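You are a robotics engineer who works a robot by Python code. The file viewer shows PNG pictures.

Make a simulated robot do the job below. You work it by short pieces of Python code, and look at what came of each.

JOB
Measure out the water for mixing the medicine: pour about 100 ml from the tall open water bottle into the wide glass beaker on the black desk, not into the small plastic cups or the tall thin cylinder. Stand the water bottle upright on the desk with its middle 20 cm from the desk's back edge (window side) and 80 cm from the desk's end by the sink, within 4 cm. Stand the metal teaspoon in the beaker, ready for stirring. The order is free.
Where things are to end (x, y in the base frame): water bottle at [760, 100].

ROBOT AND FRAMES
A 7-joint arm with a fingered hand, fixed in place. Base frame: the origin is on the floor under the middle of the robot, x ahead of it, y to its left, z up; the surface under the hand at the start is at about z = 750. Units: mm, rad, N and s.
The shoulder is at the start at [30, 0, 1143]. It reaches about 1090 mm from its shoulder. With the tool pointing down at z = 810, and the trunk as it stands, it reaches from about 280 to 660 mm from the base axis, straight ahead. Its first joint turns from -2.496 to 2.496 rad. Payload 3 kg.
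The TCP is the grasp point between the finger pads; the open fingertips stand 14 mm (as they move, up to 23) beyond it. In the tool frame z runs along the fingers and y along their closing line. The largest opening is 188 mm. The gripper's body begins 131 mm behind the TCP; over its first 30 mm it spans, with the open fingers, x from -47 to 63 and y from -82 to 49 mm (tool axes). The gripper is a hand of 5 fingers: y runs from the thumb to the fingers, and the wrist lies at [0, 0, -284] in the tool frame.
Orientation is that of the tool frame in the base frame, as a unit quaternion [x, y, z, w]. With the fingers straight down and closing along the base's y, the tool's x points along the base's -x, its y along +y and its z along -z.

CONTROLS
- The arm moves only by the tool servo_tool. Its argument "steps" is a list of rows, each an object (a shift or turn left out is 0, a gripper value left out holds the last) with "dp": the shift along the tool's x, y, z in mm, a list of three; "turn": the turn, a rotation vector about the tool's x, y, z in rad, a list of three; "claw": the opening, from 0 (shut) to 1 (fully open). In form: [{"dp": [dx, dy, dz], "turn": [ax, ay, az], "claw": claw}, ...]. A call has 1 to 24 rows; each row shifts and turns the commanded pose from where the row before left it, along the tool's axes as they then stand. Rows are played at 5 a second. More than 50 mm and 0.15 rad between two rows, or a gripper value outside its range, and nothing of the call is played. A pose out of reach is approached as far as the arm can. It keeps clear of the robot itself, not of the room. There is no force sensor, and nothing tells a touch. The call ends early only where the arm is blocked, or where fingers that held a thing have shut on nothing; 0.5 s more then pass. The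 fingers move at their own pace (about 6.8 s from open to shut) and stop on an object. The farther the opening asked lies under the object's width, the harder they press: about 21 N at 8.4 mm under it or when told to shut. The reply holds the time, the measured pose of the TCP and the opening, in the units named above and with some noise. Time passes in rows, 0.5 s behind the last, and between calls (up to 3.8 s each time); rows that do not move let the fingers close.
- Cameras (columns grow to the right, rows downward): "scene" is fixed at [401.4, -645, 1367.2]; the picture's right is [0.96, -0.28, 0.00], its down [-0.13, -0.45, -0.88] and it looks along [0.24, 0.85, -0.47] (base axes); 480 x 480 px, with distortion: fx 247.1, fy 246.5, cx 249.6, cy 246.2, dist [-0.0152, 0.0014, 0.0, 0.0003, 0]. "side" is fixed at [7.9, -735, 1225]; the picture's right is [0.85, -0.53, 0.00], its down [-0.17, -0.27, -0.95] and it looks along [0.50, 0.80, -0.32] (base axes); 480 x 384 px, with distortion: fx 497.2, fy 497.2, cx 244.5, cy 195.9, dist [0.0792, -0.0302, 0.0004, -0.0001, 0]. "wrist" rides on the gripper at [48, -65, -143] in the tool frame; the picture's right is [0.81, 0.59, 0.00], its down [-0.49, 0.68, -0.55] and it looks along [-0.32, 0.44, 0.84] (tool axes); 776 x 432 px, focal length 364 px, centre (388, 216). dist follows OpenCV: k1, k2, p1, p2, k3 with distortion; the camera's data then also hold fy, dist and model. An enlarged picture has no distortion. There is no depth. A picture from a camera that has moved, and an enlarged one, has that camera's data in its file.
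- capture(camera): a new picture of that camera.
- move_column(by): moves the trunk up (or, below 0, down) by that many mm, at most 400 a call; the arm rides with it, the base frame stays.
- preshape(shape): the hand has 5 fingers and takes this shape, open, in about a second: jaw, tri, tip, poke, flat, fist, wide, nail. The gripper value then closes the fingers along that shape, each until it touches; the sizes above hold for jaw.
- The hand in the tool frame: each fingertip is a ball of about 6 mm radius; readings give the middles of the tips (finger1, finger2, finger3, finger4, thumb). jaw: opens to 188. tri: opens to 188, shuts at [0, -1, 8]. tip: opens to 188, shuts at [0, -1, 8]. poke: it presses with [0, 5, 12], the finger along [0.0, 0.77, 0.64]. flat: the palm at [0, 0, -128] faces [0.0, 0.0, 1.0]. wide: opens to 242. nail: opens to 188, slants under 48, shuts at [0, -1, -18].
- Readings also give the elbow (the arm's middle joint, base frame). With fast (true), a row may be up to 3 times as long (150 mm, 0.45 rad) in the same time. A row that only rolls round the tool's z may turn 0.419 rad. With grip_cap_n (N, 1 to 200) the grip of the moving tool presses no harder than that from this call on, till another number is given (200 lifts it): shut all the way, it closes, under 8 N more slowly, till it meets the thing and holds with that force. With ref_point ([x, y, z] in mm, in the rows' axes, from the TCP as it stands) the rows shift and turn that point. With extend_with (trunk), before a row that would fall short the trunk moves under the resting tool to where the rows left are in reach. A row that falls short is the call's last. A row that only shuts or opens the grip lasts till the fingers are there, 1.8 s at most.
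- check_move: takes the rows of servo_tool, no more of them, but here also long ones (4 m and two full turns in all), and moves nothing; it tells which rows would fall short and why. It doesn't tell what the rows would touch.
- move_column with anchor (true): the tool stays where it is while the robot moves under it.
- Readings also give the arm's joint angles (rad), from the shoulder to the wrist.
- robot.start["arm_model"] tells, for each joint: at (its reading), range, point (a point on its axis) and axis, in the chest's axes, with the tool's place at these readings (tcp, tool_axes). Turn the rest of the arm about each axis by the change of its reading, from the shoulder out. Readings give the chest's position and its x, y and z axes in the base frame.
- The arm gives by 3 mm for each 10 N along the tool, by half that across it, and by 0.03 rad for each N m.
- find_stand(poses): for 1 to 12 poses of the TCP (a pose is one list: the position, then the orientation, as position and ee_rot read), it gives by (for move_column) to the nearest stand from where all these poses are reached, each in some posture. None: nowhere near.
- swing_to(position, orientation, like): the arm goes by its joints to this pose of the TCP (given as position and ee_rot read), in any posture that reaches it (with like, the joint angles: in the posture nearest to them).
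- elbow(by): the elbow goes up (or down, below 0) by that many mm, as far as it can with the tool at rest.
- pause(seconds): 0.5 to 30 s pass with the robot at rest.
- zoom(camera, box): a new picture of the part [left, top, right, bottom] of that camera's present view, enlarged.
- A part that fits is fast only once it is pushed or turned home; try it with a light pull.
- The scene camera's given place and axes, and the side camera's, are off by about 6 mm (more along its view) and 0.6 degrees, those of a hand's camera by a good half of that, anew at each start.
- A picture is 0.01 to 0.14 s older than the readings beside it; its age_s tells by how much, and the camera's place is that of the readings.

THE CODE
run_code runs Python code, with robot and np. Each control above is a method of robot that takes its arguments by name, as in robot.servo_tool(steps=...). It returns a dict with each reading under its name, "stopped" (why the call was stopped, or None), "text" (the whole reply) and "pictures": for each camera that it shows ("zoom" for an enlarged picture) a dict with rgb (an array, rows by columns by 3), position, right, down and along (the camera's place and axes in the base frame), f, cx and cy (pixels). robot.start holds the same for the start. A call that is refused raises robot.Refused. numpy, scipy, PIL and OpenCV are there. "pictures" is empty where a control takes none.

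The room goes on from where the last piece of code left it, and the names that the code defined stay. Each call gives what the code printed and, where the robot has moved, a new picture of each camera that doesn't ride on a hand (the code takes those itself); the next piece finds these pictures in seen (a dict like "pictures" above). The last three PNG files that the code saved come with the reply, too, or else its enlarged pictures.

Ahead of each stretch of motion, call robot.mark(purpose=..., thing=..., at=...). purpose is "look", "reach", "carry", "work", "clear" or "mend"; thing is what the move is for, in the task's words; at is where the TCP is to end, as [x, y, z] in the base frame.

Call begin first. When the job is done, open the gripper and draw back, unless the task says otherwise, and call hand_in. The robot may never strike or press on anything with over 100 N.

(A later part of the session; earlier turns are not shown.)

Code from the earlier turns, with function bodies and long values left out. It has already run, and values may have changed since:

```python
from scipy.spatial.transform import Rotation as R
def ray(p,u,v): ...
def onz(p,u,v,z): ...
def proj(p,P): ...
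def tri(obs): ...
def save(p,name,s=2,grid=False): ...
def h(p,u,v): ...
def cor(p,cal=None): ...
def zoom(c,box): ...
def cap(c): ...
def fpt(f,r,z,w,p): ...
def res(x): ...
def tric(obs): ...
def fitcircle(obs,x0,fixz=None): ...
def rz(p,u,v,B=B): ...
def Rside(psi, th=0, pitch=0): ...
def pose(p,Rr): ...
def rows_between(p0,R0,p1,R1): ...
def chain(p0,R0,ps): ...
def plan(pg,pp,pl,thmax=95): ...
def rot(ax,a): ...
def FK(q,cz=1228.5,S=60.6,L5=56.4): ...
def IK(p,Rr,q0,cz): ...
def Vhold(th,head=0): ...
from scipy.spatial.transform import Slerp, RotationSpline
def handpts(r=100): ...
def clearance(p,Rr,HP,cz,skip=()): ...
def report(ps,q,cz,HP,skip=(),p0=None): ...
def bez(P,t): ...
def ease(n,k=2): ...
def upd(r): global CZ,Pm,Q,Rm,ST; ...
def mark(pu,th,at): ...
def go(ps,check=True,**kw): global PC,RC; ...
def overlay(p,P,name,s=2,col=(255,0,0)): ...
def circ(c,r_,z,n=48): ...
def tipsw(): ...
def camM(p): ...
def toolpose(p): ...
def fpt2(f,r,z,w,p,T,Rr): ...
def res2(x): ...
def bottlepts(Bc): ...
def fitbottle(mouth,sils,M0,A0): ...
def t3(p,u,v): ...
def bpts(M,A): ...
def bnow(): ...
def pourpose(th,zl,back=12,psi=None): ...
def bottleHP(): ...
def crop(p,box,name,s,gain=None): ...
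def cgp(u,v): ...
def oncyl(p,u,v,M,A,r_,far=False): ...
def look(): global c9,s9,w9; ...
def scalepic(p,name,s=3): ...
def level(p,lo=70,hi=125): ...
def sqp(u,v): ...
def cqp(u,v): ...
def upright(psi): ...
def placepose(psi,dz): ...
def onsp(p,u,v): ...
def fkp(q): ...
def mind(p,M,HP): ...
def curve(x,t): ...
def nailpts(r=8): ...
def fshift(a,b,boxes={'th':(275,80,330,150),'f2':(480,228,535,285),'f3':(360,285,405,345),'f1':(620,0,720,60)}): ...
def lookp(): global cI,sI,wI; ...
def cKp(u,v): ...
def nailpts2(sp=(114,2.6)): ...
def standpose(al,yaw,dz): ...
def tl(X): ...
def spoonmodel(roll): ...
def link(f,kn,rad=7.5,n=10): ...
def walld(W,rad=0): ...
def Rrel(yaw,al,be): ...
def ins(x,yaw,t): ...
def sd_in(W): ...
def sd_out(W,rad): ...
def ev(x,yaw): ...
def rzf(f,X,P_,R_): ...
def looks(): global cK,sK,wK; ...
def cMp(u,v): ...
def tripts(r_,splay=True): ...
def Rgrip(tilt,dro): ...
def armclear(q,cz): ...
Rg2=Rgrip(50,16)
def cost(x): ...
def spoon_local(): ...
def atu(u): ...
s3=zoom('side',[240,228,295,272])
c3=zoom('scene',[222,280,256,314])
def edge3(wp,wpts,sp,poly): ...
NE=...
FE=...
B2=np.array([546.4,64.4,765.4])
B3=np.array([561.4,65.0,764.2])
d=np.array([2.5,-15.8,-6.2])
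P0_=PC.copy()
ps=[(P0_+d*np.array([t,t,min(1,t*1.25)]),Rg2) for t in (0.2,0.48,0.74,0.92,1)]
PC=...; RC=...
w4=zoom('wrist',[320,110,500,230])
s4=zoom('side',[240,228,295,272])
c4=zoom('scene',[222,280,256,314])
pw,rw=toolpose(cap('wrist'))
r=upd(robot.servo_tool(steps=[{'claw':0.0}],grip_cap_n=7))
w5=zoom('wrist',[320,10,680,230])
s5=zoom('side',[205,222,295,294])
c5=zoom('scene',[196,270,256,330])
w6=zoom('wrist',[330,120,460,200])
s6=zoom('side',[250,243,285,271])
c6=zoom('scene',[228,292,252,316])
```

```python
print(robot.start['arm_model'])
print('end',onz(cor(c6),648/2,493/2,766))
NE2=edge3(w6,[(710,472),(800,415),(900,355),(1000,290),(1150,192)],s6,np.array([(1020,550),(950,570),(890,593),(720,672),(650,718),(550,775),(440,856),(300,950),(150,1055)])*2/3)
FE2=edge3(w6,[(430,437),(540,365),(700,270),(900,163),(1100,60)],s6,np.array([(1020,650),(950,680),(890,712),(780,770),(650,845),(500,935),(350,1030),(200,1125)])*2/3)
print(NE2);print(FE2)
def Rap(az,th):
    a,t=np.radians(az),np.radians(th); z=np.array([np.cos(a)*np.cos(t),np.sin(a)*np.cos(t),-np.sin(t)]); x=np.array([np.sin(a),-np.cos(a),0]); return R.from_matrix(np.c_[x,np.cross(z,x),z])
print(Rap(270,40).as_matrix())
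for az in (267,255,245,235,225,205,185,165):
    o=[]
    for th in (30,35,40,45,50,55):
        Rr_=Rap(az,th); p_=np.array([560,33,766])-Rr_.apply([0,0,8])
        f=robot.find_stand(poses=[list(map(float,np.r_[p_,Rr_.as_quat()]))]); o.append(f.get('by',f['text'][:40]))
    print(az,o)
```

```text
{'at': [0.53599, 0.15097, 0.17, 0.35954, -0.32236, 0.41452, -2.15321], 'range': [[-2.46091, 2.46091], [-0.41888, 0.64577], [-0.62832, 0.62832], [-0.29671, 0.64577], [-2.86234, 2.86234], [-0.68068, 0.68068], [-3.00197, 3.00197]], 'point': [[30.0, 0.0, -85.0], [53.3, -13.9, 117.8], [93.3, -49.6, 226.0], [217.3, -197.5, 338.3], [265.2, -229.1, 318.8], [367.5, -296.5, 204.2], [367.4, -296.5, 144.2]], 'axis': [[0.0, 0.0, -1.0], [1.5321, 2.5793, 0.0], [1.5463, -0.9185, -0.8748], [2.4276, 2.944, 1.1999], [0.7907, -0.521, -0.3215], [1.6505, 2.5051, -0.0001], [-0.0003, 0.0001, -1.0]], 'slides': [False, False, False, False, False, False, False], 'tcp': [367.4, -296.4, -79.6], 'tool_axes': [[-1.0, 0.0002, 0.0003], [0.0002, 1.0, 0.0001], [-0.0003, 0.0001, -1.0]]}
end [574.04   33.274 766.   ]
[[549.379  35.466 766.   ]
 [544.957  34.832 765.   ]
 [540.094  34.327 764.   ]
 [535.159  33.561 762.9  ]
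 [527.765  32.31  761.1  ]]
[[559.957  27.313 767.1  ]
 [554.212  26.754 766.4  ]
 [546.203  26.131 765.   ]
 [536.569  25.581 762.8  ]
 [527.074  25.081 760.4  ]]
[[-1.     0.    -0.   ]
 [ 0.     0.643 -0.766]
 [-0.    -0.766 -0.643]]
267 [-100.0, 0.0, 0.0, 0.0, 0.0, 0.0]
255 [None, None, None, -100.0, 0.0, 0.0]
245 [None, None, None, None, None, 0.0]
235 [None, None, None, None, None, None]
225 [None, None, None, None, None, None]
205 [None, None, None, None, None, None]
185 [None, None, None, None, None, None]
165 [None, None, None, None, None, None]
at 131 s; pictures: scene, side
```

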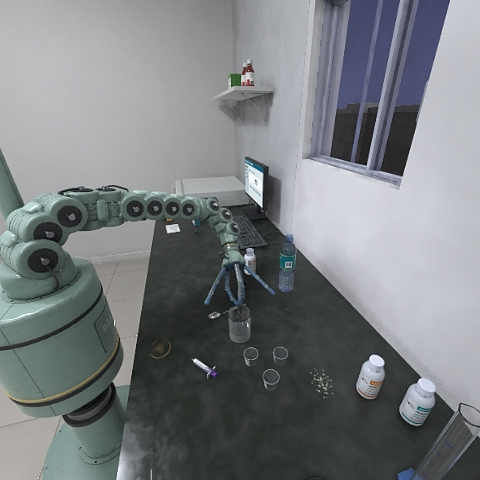

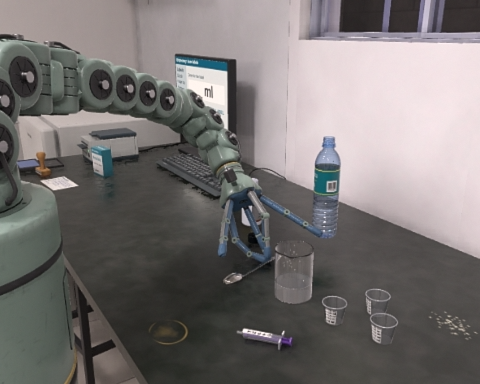

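```python
print(onz(cor(c3),627/2,632/2,766),onz(cor(c6),650/2,492/2,766))
Rg3=Rap(268,43); BT=np.array([0,11,8.]); off=np.array([.8,2.0,.6])
Bt=np.array([558.5,37.0,758.3]); Pg3=Bt-off-Rg3.apply(BT); print(Pg3)
mark('mend','metal teaspoon',Pg3)
upd(robot.servo_tool(steps=[{'claw':16/188}]))
B0=PC+RC.apply(BT); B1=Bt-off; S_=Slerp([0,1],R.concatenate([RC,Rg3]))
ps=[]
for t,u in zip((0.05,0.18,0.38,0.6,0.8,0.94,1),(0.25,0.6,0.9,1,1,1,1)):
    b=B0+(B1-B0)*np.array([t,t,u]); ps.append((b-S_(u).apply(BT),S_(u)))
print(ST['width'])
if ST['width']>11:
    r=go(ps)
    if r is not None and r['stopped']: PC,RC=Pm.copy(),Rm
def look3():
    global w4,s4,c4
    w4=zoom('wrist',[320,110,500,230]); save(w4,'a.png',2)
    s4=zoom('side',[245,240,285,272]); overlay(s4,np.vstack([NE2,FE2]),'b.png',3)
    c4=zoom('scene',[222,280,256,314]); overlay(c4,np.vstack([NE2,FE2]),'c.png',2)
    pw,rw=toolpose(cap('wrist')); print(pw-Pm,pw-PC)
look3()
```

```text
[572.097  45.718 766.   ] [574.319  33.383 766.   ]
[557.642  33.35  771.201]
t 131.8 stopped None pos [556.   48.9 773.7] w 14.9 q [-0.749  0.576  0.131  0.051 -0.691  0.569 -1.044] 
 tips [[135.7, -43.9, -16.4], [8.8, 11.1, 8.5], [-7.8, 11.2, 8.0], [-137.0, -45.4, -17.7], [-0.1, -14.7, 8.3]]
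14.9
t 133.5 stopped None pos [556.1  34.2 771.3] w 16.1 q [-0.777  0.543  0.18   0.096 -0.7    0.522 -0.958] 
 tips [[135.7, -43.9, -16.4], [8.2, 11.3, 7.0], [-7.5, 10.5, 6.9], [-138.1, -44.7, -18.0], [-0.1, -14.7, 8.3]]
 err [-1.542  0.85   0.099] [-0.026  0.201  0.163]
[ 1.253  1.133 -0.959] [-0.29   1.984 -0.86 ]
at 134 s; pictures: scene, side, a.png, b.png, c.png
```

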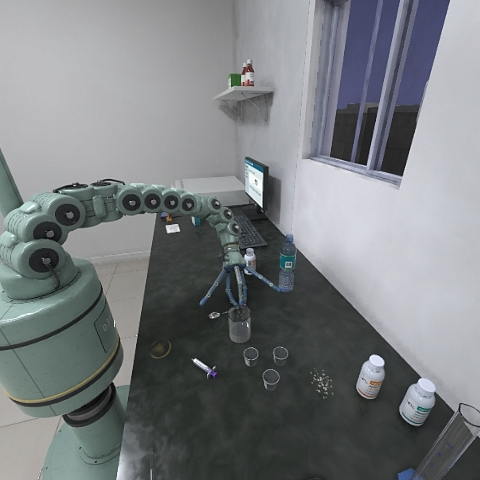

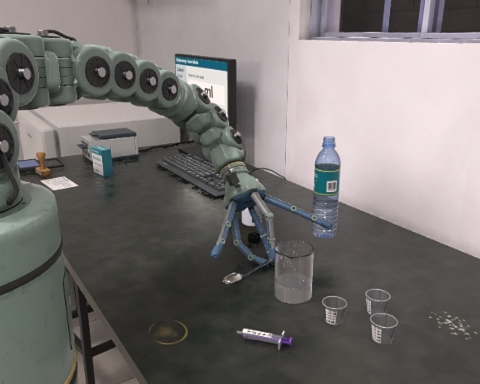

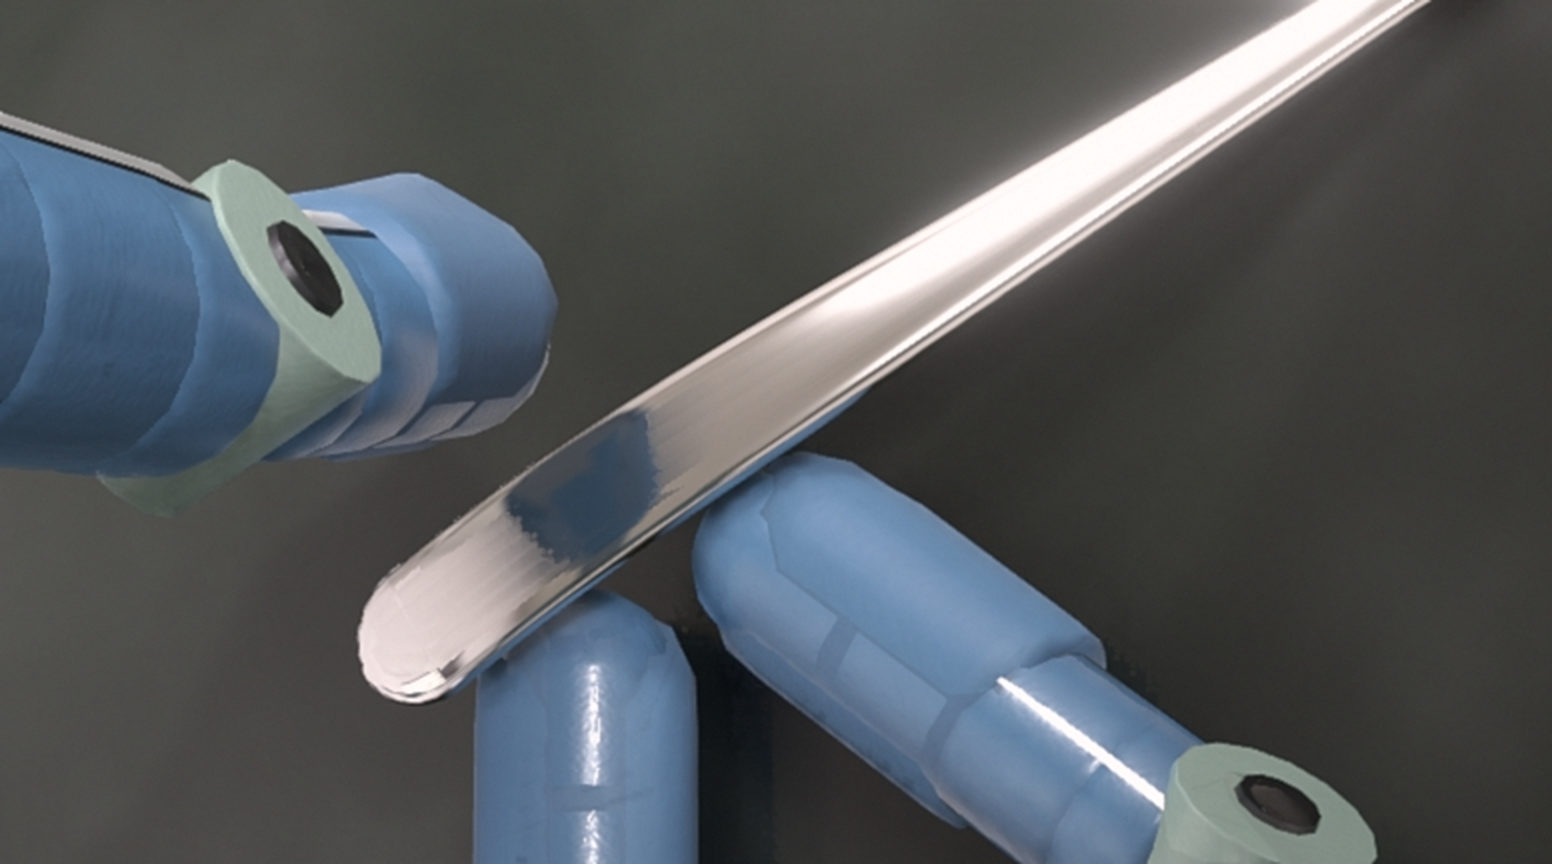

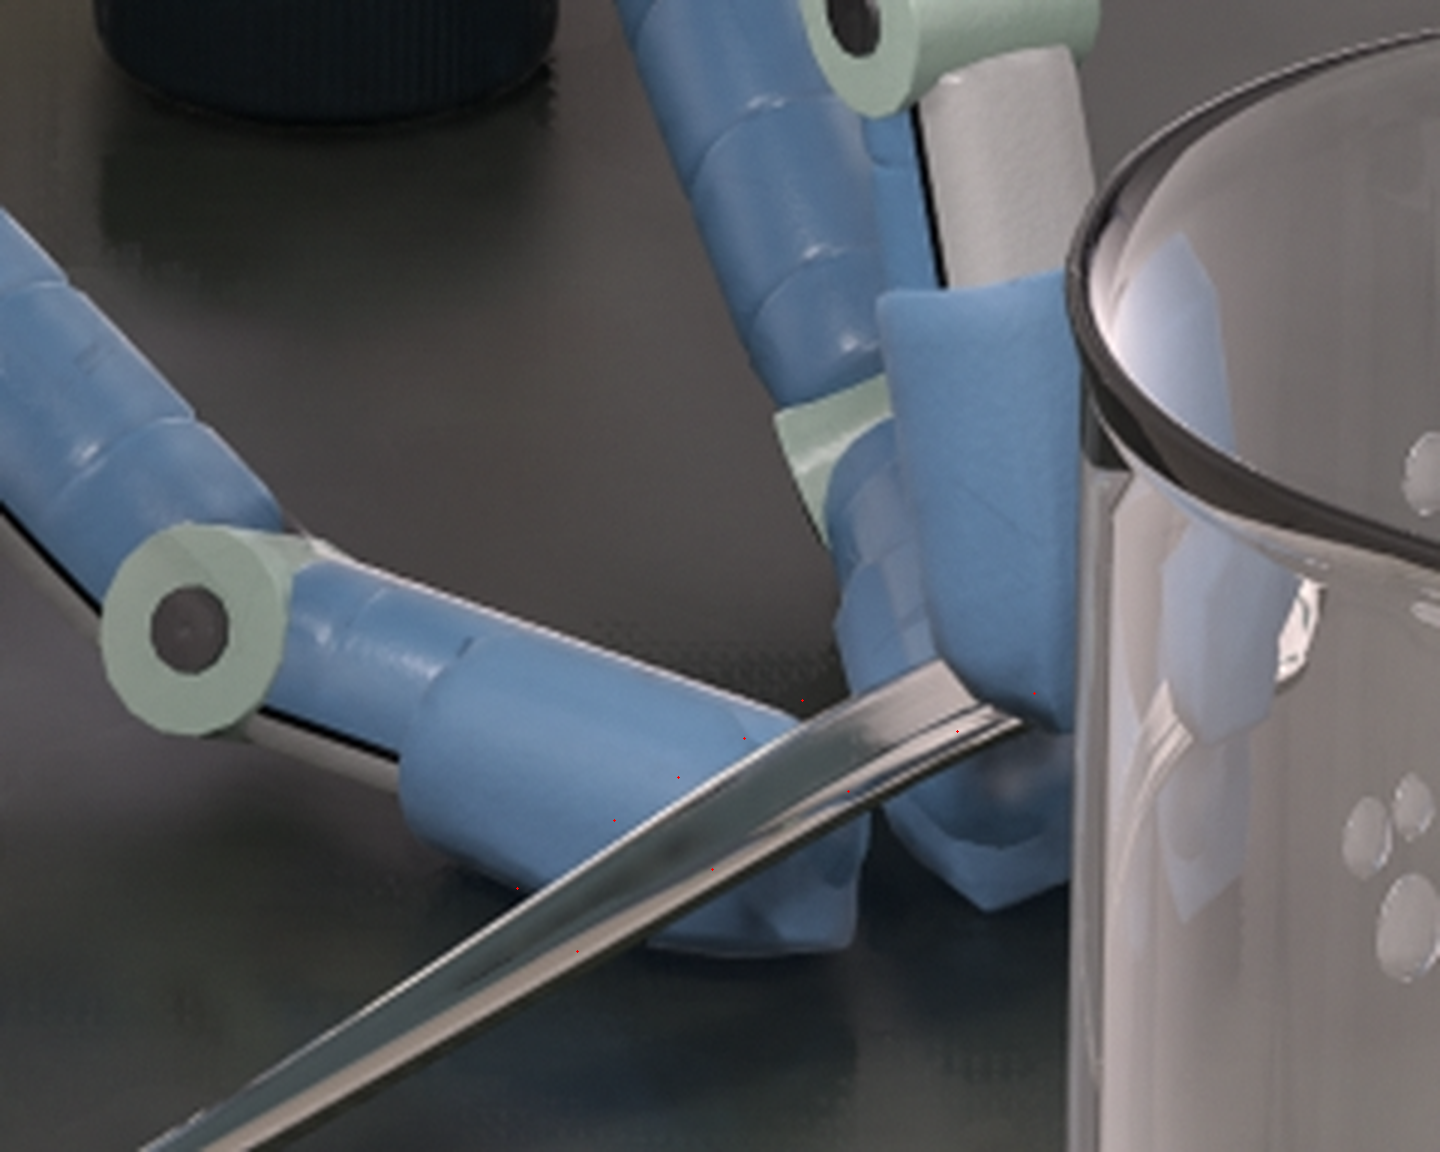

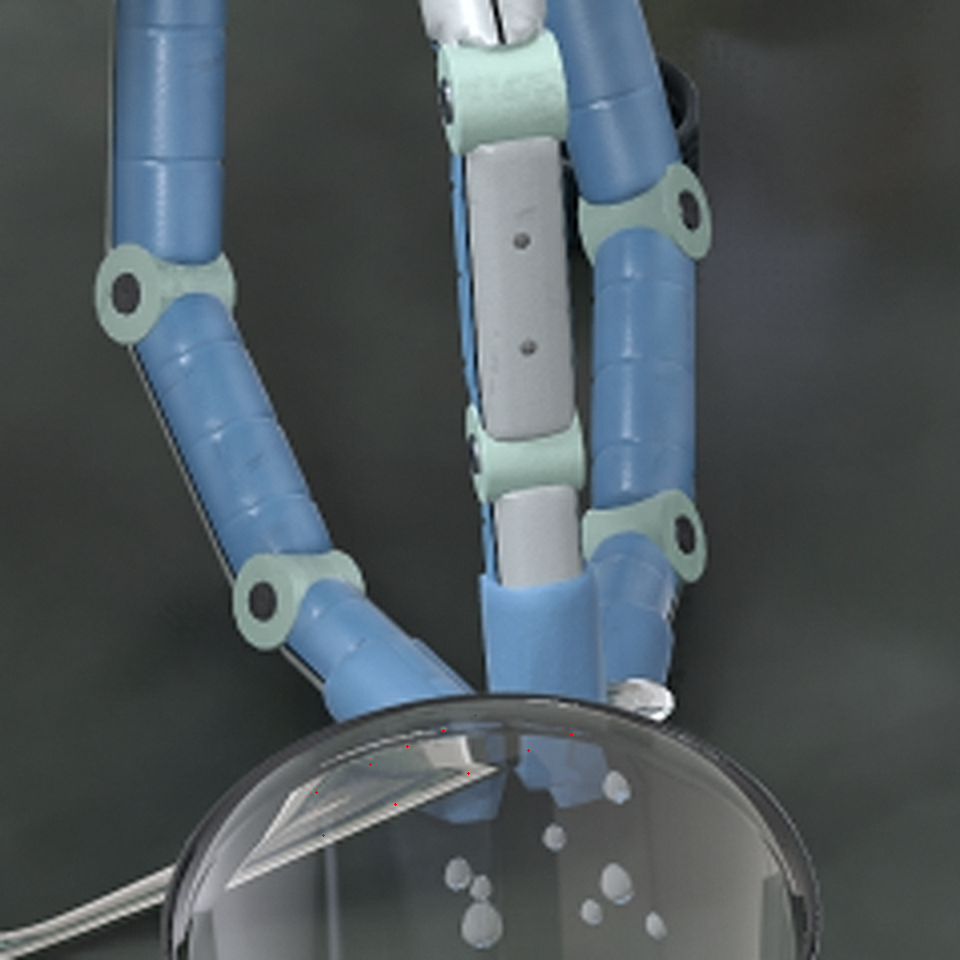

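```python
print('end',onz(cor(c4),673/2,702/2,766))
NE3=edge3(w4,[(450,692),(500,655),(560,610),(620,566),(690,517),(760,469),(850,402),(1000,295)],s4,np.array([(1000,630),(940,660),(870,690),(800,723),(730,765),(650,818),(560,880),(450,955),(300,1052)])*2/3)
FE3=edge3(w4,[(400,563),(470,508),(550,451),(640,394),(750,327),(900,240)],s4,np.array([(1100,685),(1030,722),(950,765),(870,812),(780,865),(650,943),(500,1030),(350,1120)])*2/3)
print(NE3);print(FE3)
J2=tric([t3(s4,190,629),h(c4,263,601),h(w4,1277,802)]); print('f2 joint',J2)
print('f2 ball',tric([t3(s4,783,798),h(w4,777,551)]))
print('f2 ball from joint',J2[0]-Rg3.apply([21.35,18.3,-24.7]))
print('nail',onz(cor(s4),850/3,945/3,750.5),onz(cor(s4),850/3,945/3,752))
```

```text
end [574.363  31.023 766.   ]
[[571.403  35.118 765.   ]
 [566.752  35.392 766.1  ]
 [561.555  35.385 766.7  ]
 [556.842  34.967 766.2  ]
 [551.483  34.608 765.6  ]
 [546.287  34.176 764.7  ]
 [539.549  33.219 763.3  ]
 [528.596  31.731 760.6  ]]
[[570.383  25.711 765.6  ]
 [563.73   26.134 767.2  ]
 [557.472  25.572 766.2  ]
 [550.8    25.22  764.8  ]
 [542.842  24.848 762.9  ]
 [532.238  24.533 760.2  ]]
f2 joint (array([528.988,  68.504, 762.436]), [0.3, 0.4, 0.7])
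f2 ball (array([549.231,  37.147, 759.159]), [0.1, 0.1])
f2 ball from joint [549.259  37.232 758.974]
nail [551.921  33.828 750.5  ] [550.219  31.391 752.   ]
at 134 s; pictures: none, as the robot has not moved
```

```python
P0_=PC.copy()
ps=[(P0_+[2.5,0.2,-0.5],Rg3),(P0_+[4.8,0.2,-1.6],Rg3),(P0_+[5.0,0.0,-2.5],Rg3),(P0_+[5.0,-0.3,-2.6],Rg3,10/188),(P0_+[5.0,-0.7,-2.6],Rg3)]
r=go(ps)
if r is not None and r['stopped']: PC,RC=Pm.copy(),Rm
NE2,FE2=NE3,FE3
look3()
```

```text
t 135.3 stopped None pos [562.   33.7 766.3] w 10.0 q [-0.759  0.557  0.169  0.079 -0.689  0.531 -0.981] 
 tips [[119.9, -39.3, -3.0], [5.1, 6.1, 6.7], [-5.5, 6.4, 6.1], [-117.4, -37.9, -1.8], [-0.4, -5.5, 5.2]]
 err [-0.642  1.05  -2.301] [-0.284  0.055  0.104]
[ 0.366 -0.158  0.578] [-0.277  0.892 -1.723]
at 135 s; pictures: scene, side, a.png, b.png, c.png
```

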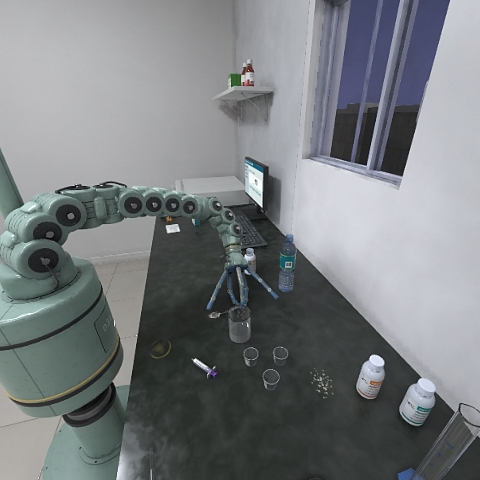

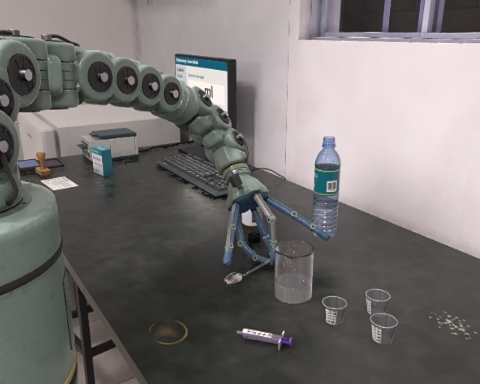

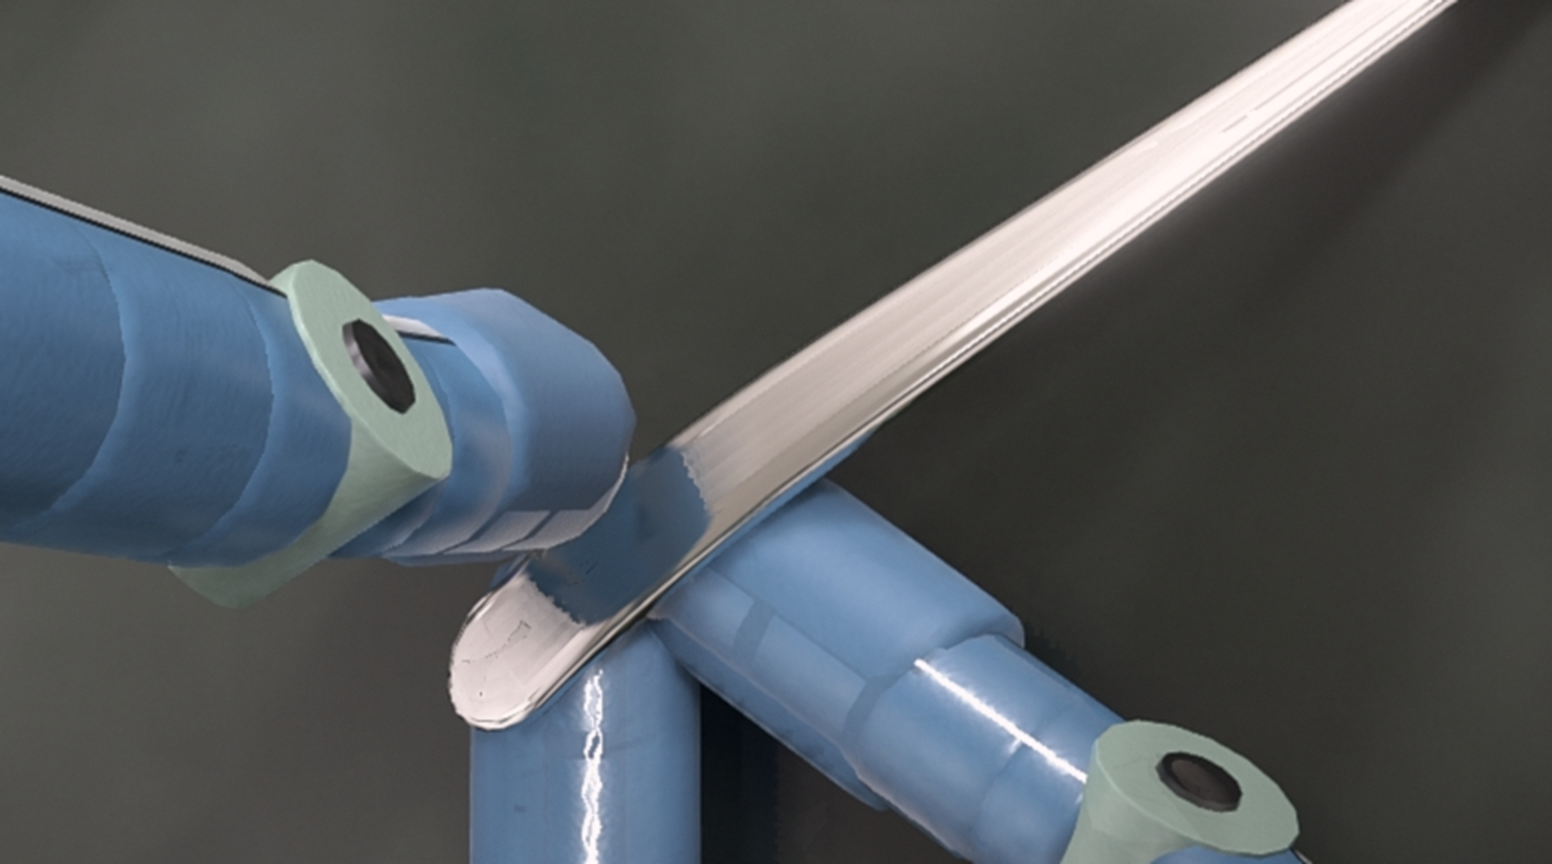

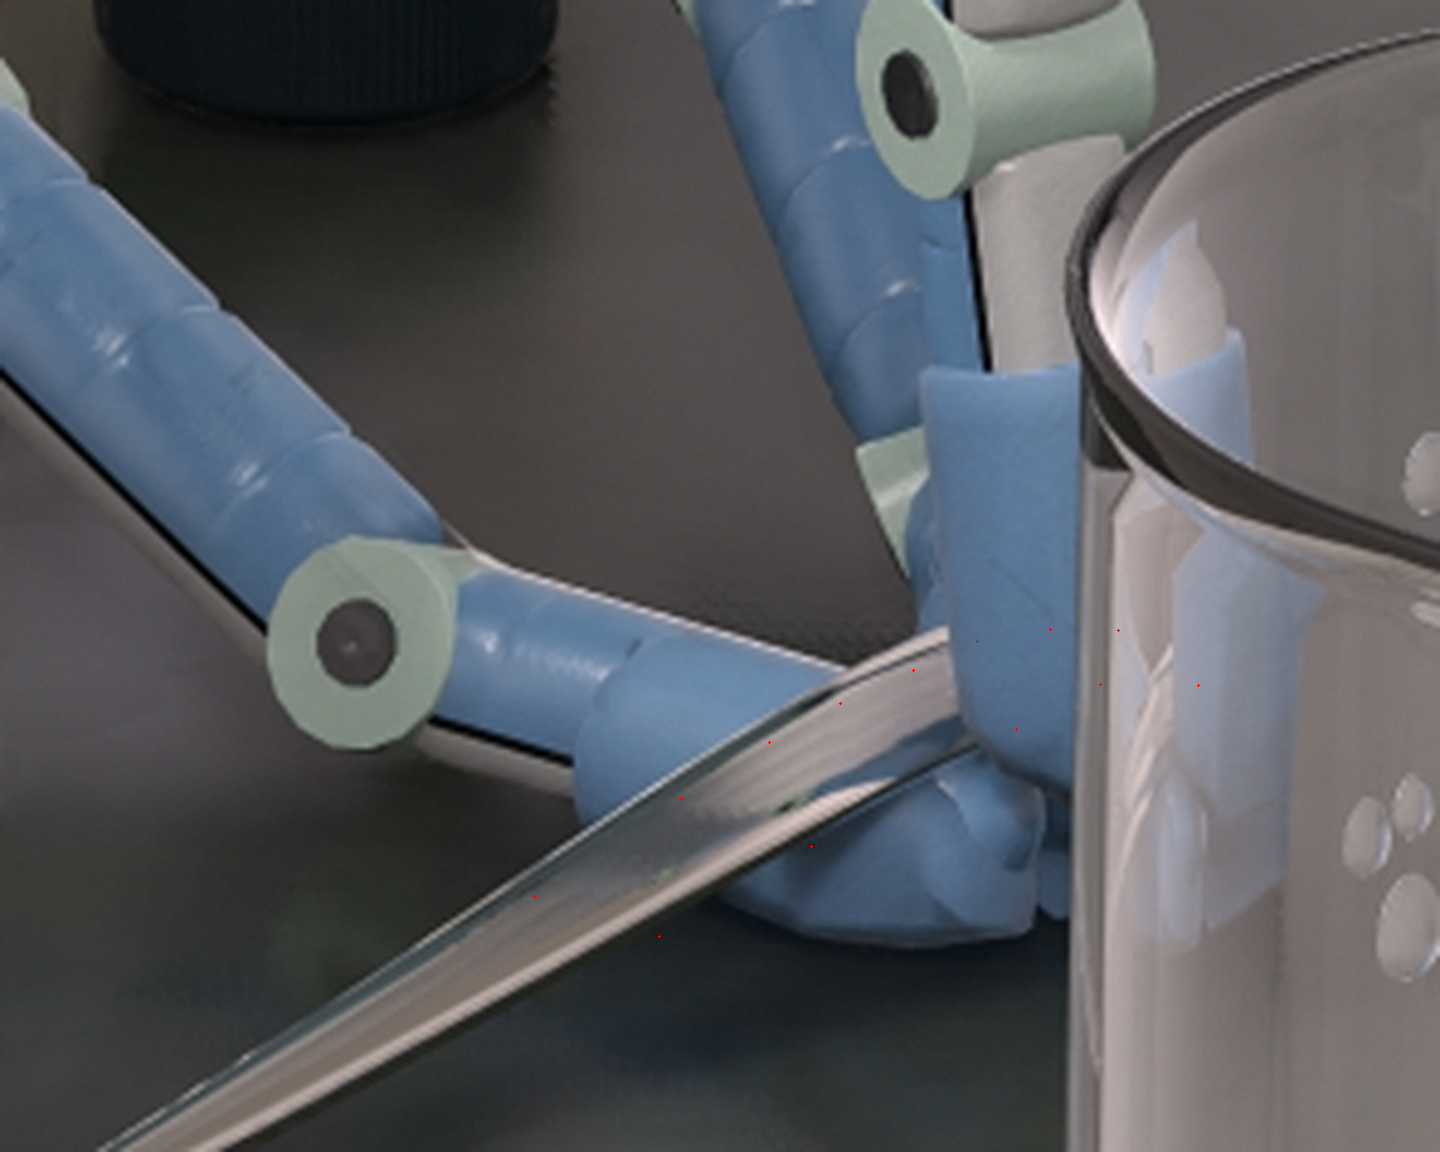

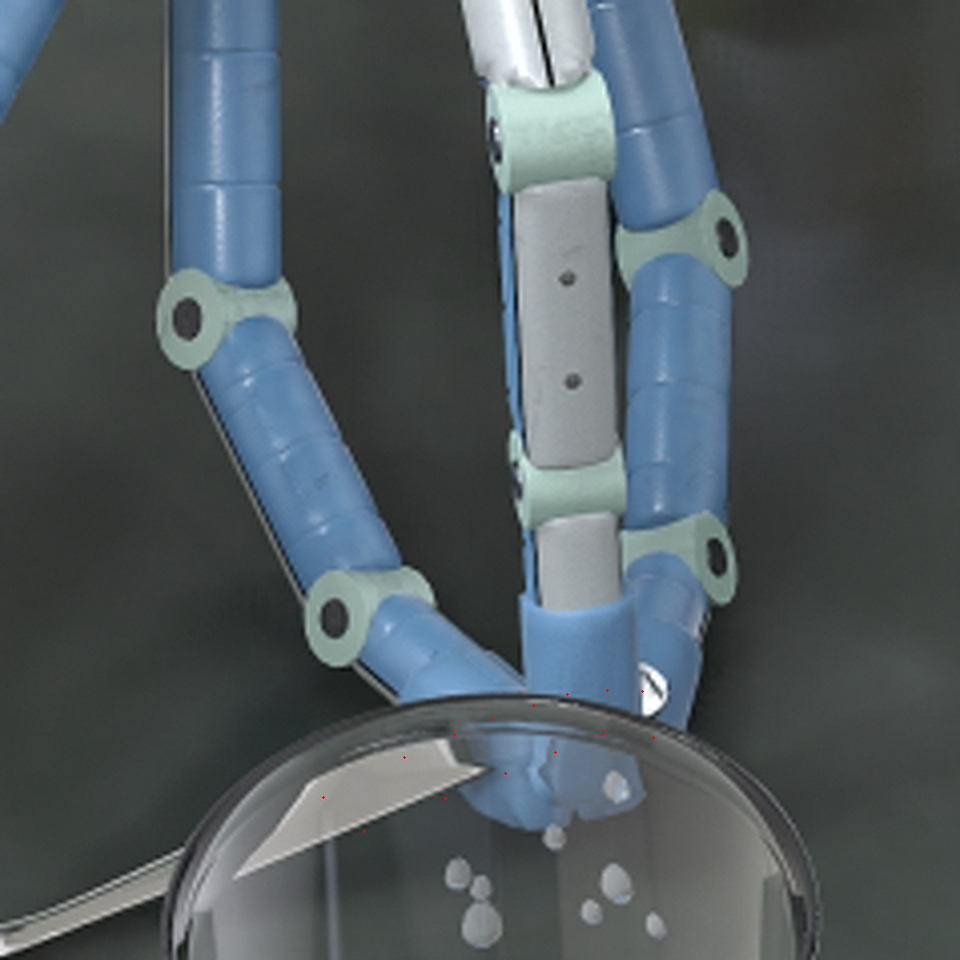

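```python
print(ST['text'][:900])
NE4=edge3(w4,[(520,722),(570,680),(620,632),(680,579),(750,527),(830,470),(950,376),(1100,262)],s4,np.array([(1100,580),(1020,598),(945,626),(880,650),(820,680),(750,720),(680,768),(600,822),(500,890),(400,955)])*2/3)
FE4=edge3(w4,[(490,590),(660,447),(720,403),(800,350),(900,286),(1050,193)],s4,np.array([(1200,660),(1100,695),(975,745),(900,783),(820,826),(720,882),(600,950),(450,1035),(300,1115)])*2/3)
pw,rw=toolpose(cap('wrist'))
print(NE4);print(FE4); print(rw.inv().apply(NE4-pw)); print(rw.inv().apply(FE4-pw))
J2=tric([t3(s4,357,642),h(c4,335,619),h(w4,1200,781)]); print('f2 joint',J2)
b=J2[0]-Rg3.apply([21.35,18.3,-24.7]); print(b,rw.inv().apply(b-pw))
w5=zoom('wrist',[320,0,700,212]); save(w5,'a.png',2)
s5=zoom('side',[205,222,295,294]); save(s5,'b.png',2)
c5=zoom('scene',[196,270,256,330]); save(c5,'c.png',2)
```

```text
clock: 135.3
position: [562.0, 33.7, 766.3]
ee_rot: [0.015, 0.916, -0.401, -0.007]
width: 10.0
shape: tri
fingertips: [[119.9, -39.3, -3.0], [5.1, 6.1, 6.7], [-5.5, 6.4, 6.1], [-117.4, -37.9, -1.8], [-0.4, -5.5, 5.2]]
joint angles: [-0.759, 0.557, 0.169, 0.079, -0.689, 0.531, -0.981]
elbow: [404.8, 230.3, 1095.6]
joints allow a turn about the tool's z of: [4.189, -2.094]
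trunk travel left (down, up): [-102.0, 388.0]
chest position: [-0.9, -0.7, 1080.8]
chest axes: [[1.0, 0.0, 0.0001], [0.0, 1.0, 0.0], [-0.0001, 0.0, 1.0]]
[[571.284  39.548 766.   ]
 [566.969  39.208 766.4  ]
 [562.653  38.426 766.5  ]
 [557.693  37.746 766.6  ]
 [552.448  37.244 766.1  ]
 [546.69   36.628 765.1  ]
 [537.946  35.081 763.2  ]
 [527.201  33.289 760.7  ]]
[[569.8    30.172 764.3  ]
 [555.598  28.505 764.   ]
 [551.035  28.064 763.4  ]
 [545.241  27.655 762.3  ]
 [538.137  27.257 760.9  ]
 [527.715  26.728 758.6  ]]
[[-8.718  4.891 -4.056]
 [-4.415  4.284 -3.96 ]
 [-0.127  3.598 -3.335]
 [ 4.808  2.968 -2.767]
 [10.031  2.895 -1.915]
 [15.761  3.101 -0.626]
 [24.44   3.279  2.04 ]
 [35.107  3.693  5.348]]
[[-7.554 -0.253  4.017]
 [ 6.583 -1.435  5.835]
 [11.126 -1.381  6.692]
 [16.898 -0.961  7.898]
 [23.978 -0.339  9.337]
 [34.366  0.792 11.573]]
f2 joint (array([537.298,  63.736, 761.357]), [0.1, 0.2, 0.2])
[557.569  32.465 757.895] [4.716 5.772 7.021]
at 135 s; pictures: a.png, b.png, c.png
```

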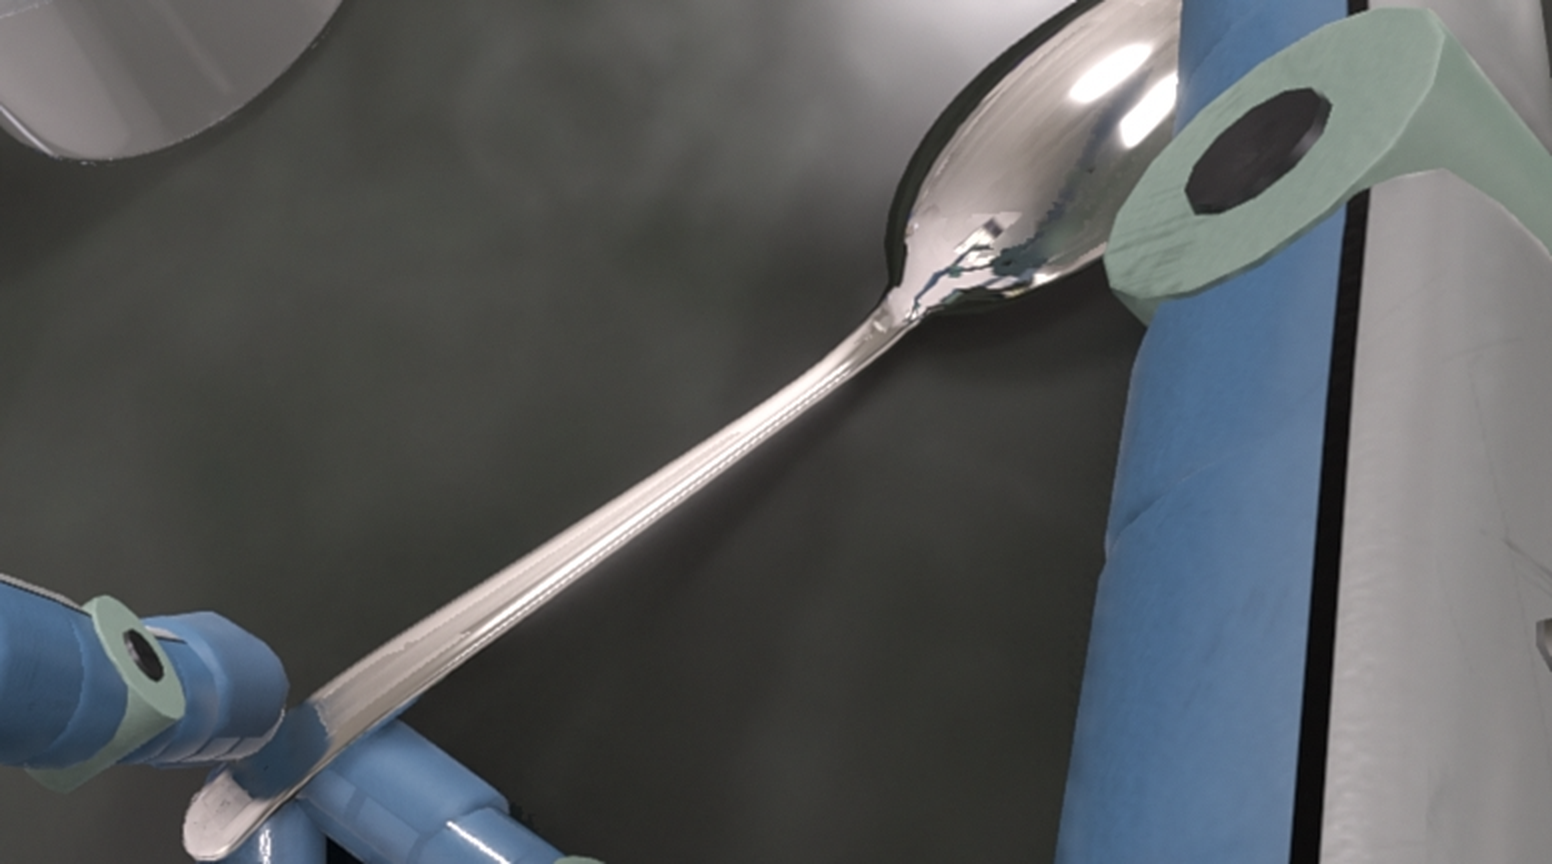

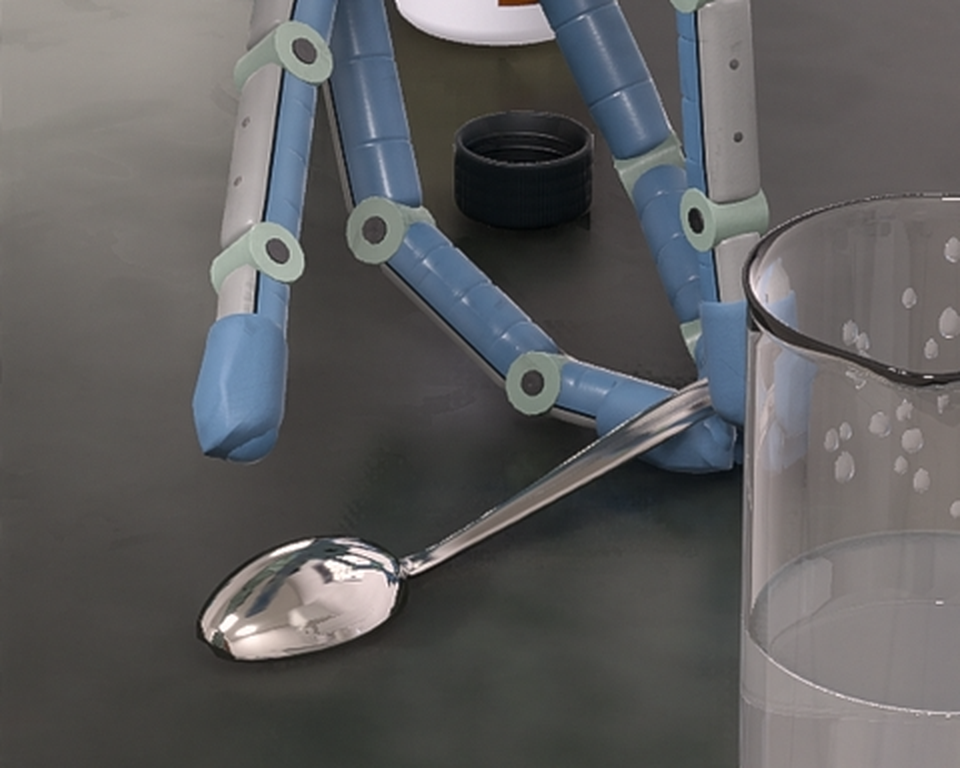

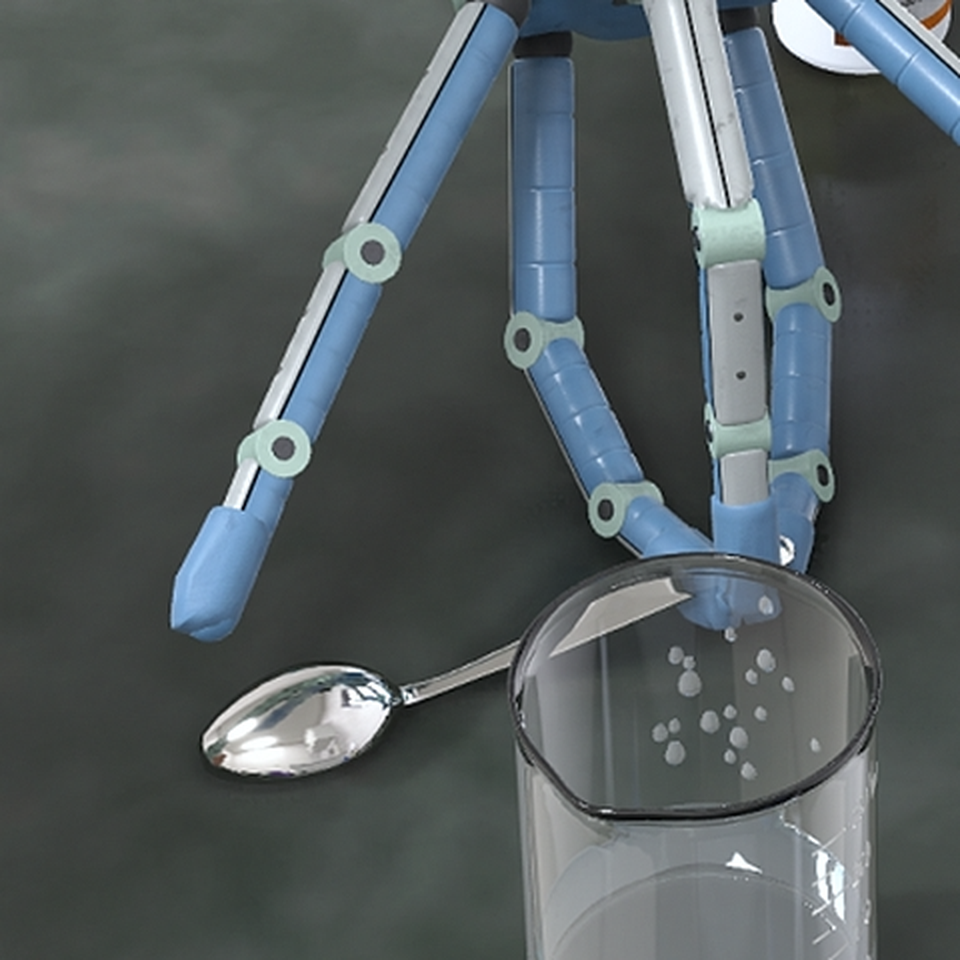

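```python
P0_=PC.copy()
ps=[(P0_,Rg3,16/188),(P0_+[-0.5,2,0.6],Rg3),(P0_+[-1,5,0.8],Rg3),(P0_+[-1,6.5,0.8],Rg3)]
r=go(ps)
if r is not None and r['stopped']: PC,RC=Pm.copy(),Rm
NE2,FE2=NE4,FE4
look3(); print(PC)
```

```text
t 137.1 stopped None pos [561.1  40.3 769.1] w 15.6 q [-0.759  0.559  0.162  0.073 -0.684  0.539 -0.983] 
 tips [[132.1, -42.3, -11.4], [7.3, 10.6, 6.3], [-7.2, 10.2, 7.0], [-127.4, -40.5, -9.4], [0.3, -12.8, 7.8]]
 err [-0.542  1.15  -0.301] [-0.39   0.011 -0.   ]
[ 0.529 -0.944  0.147] [-0.014  0.206 -0.154]
[561.642  39.15  769.401]
at 137 s; pictures: scene, side, a.png, b.png, c.png
```

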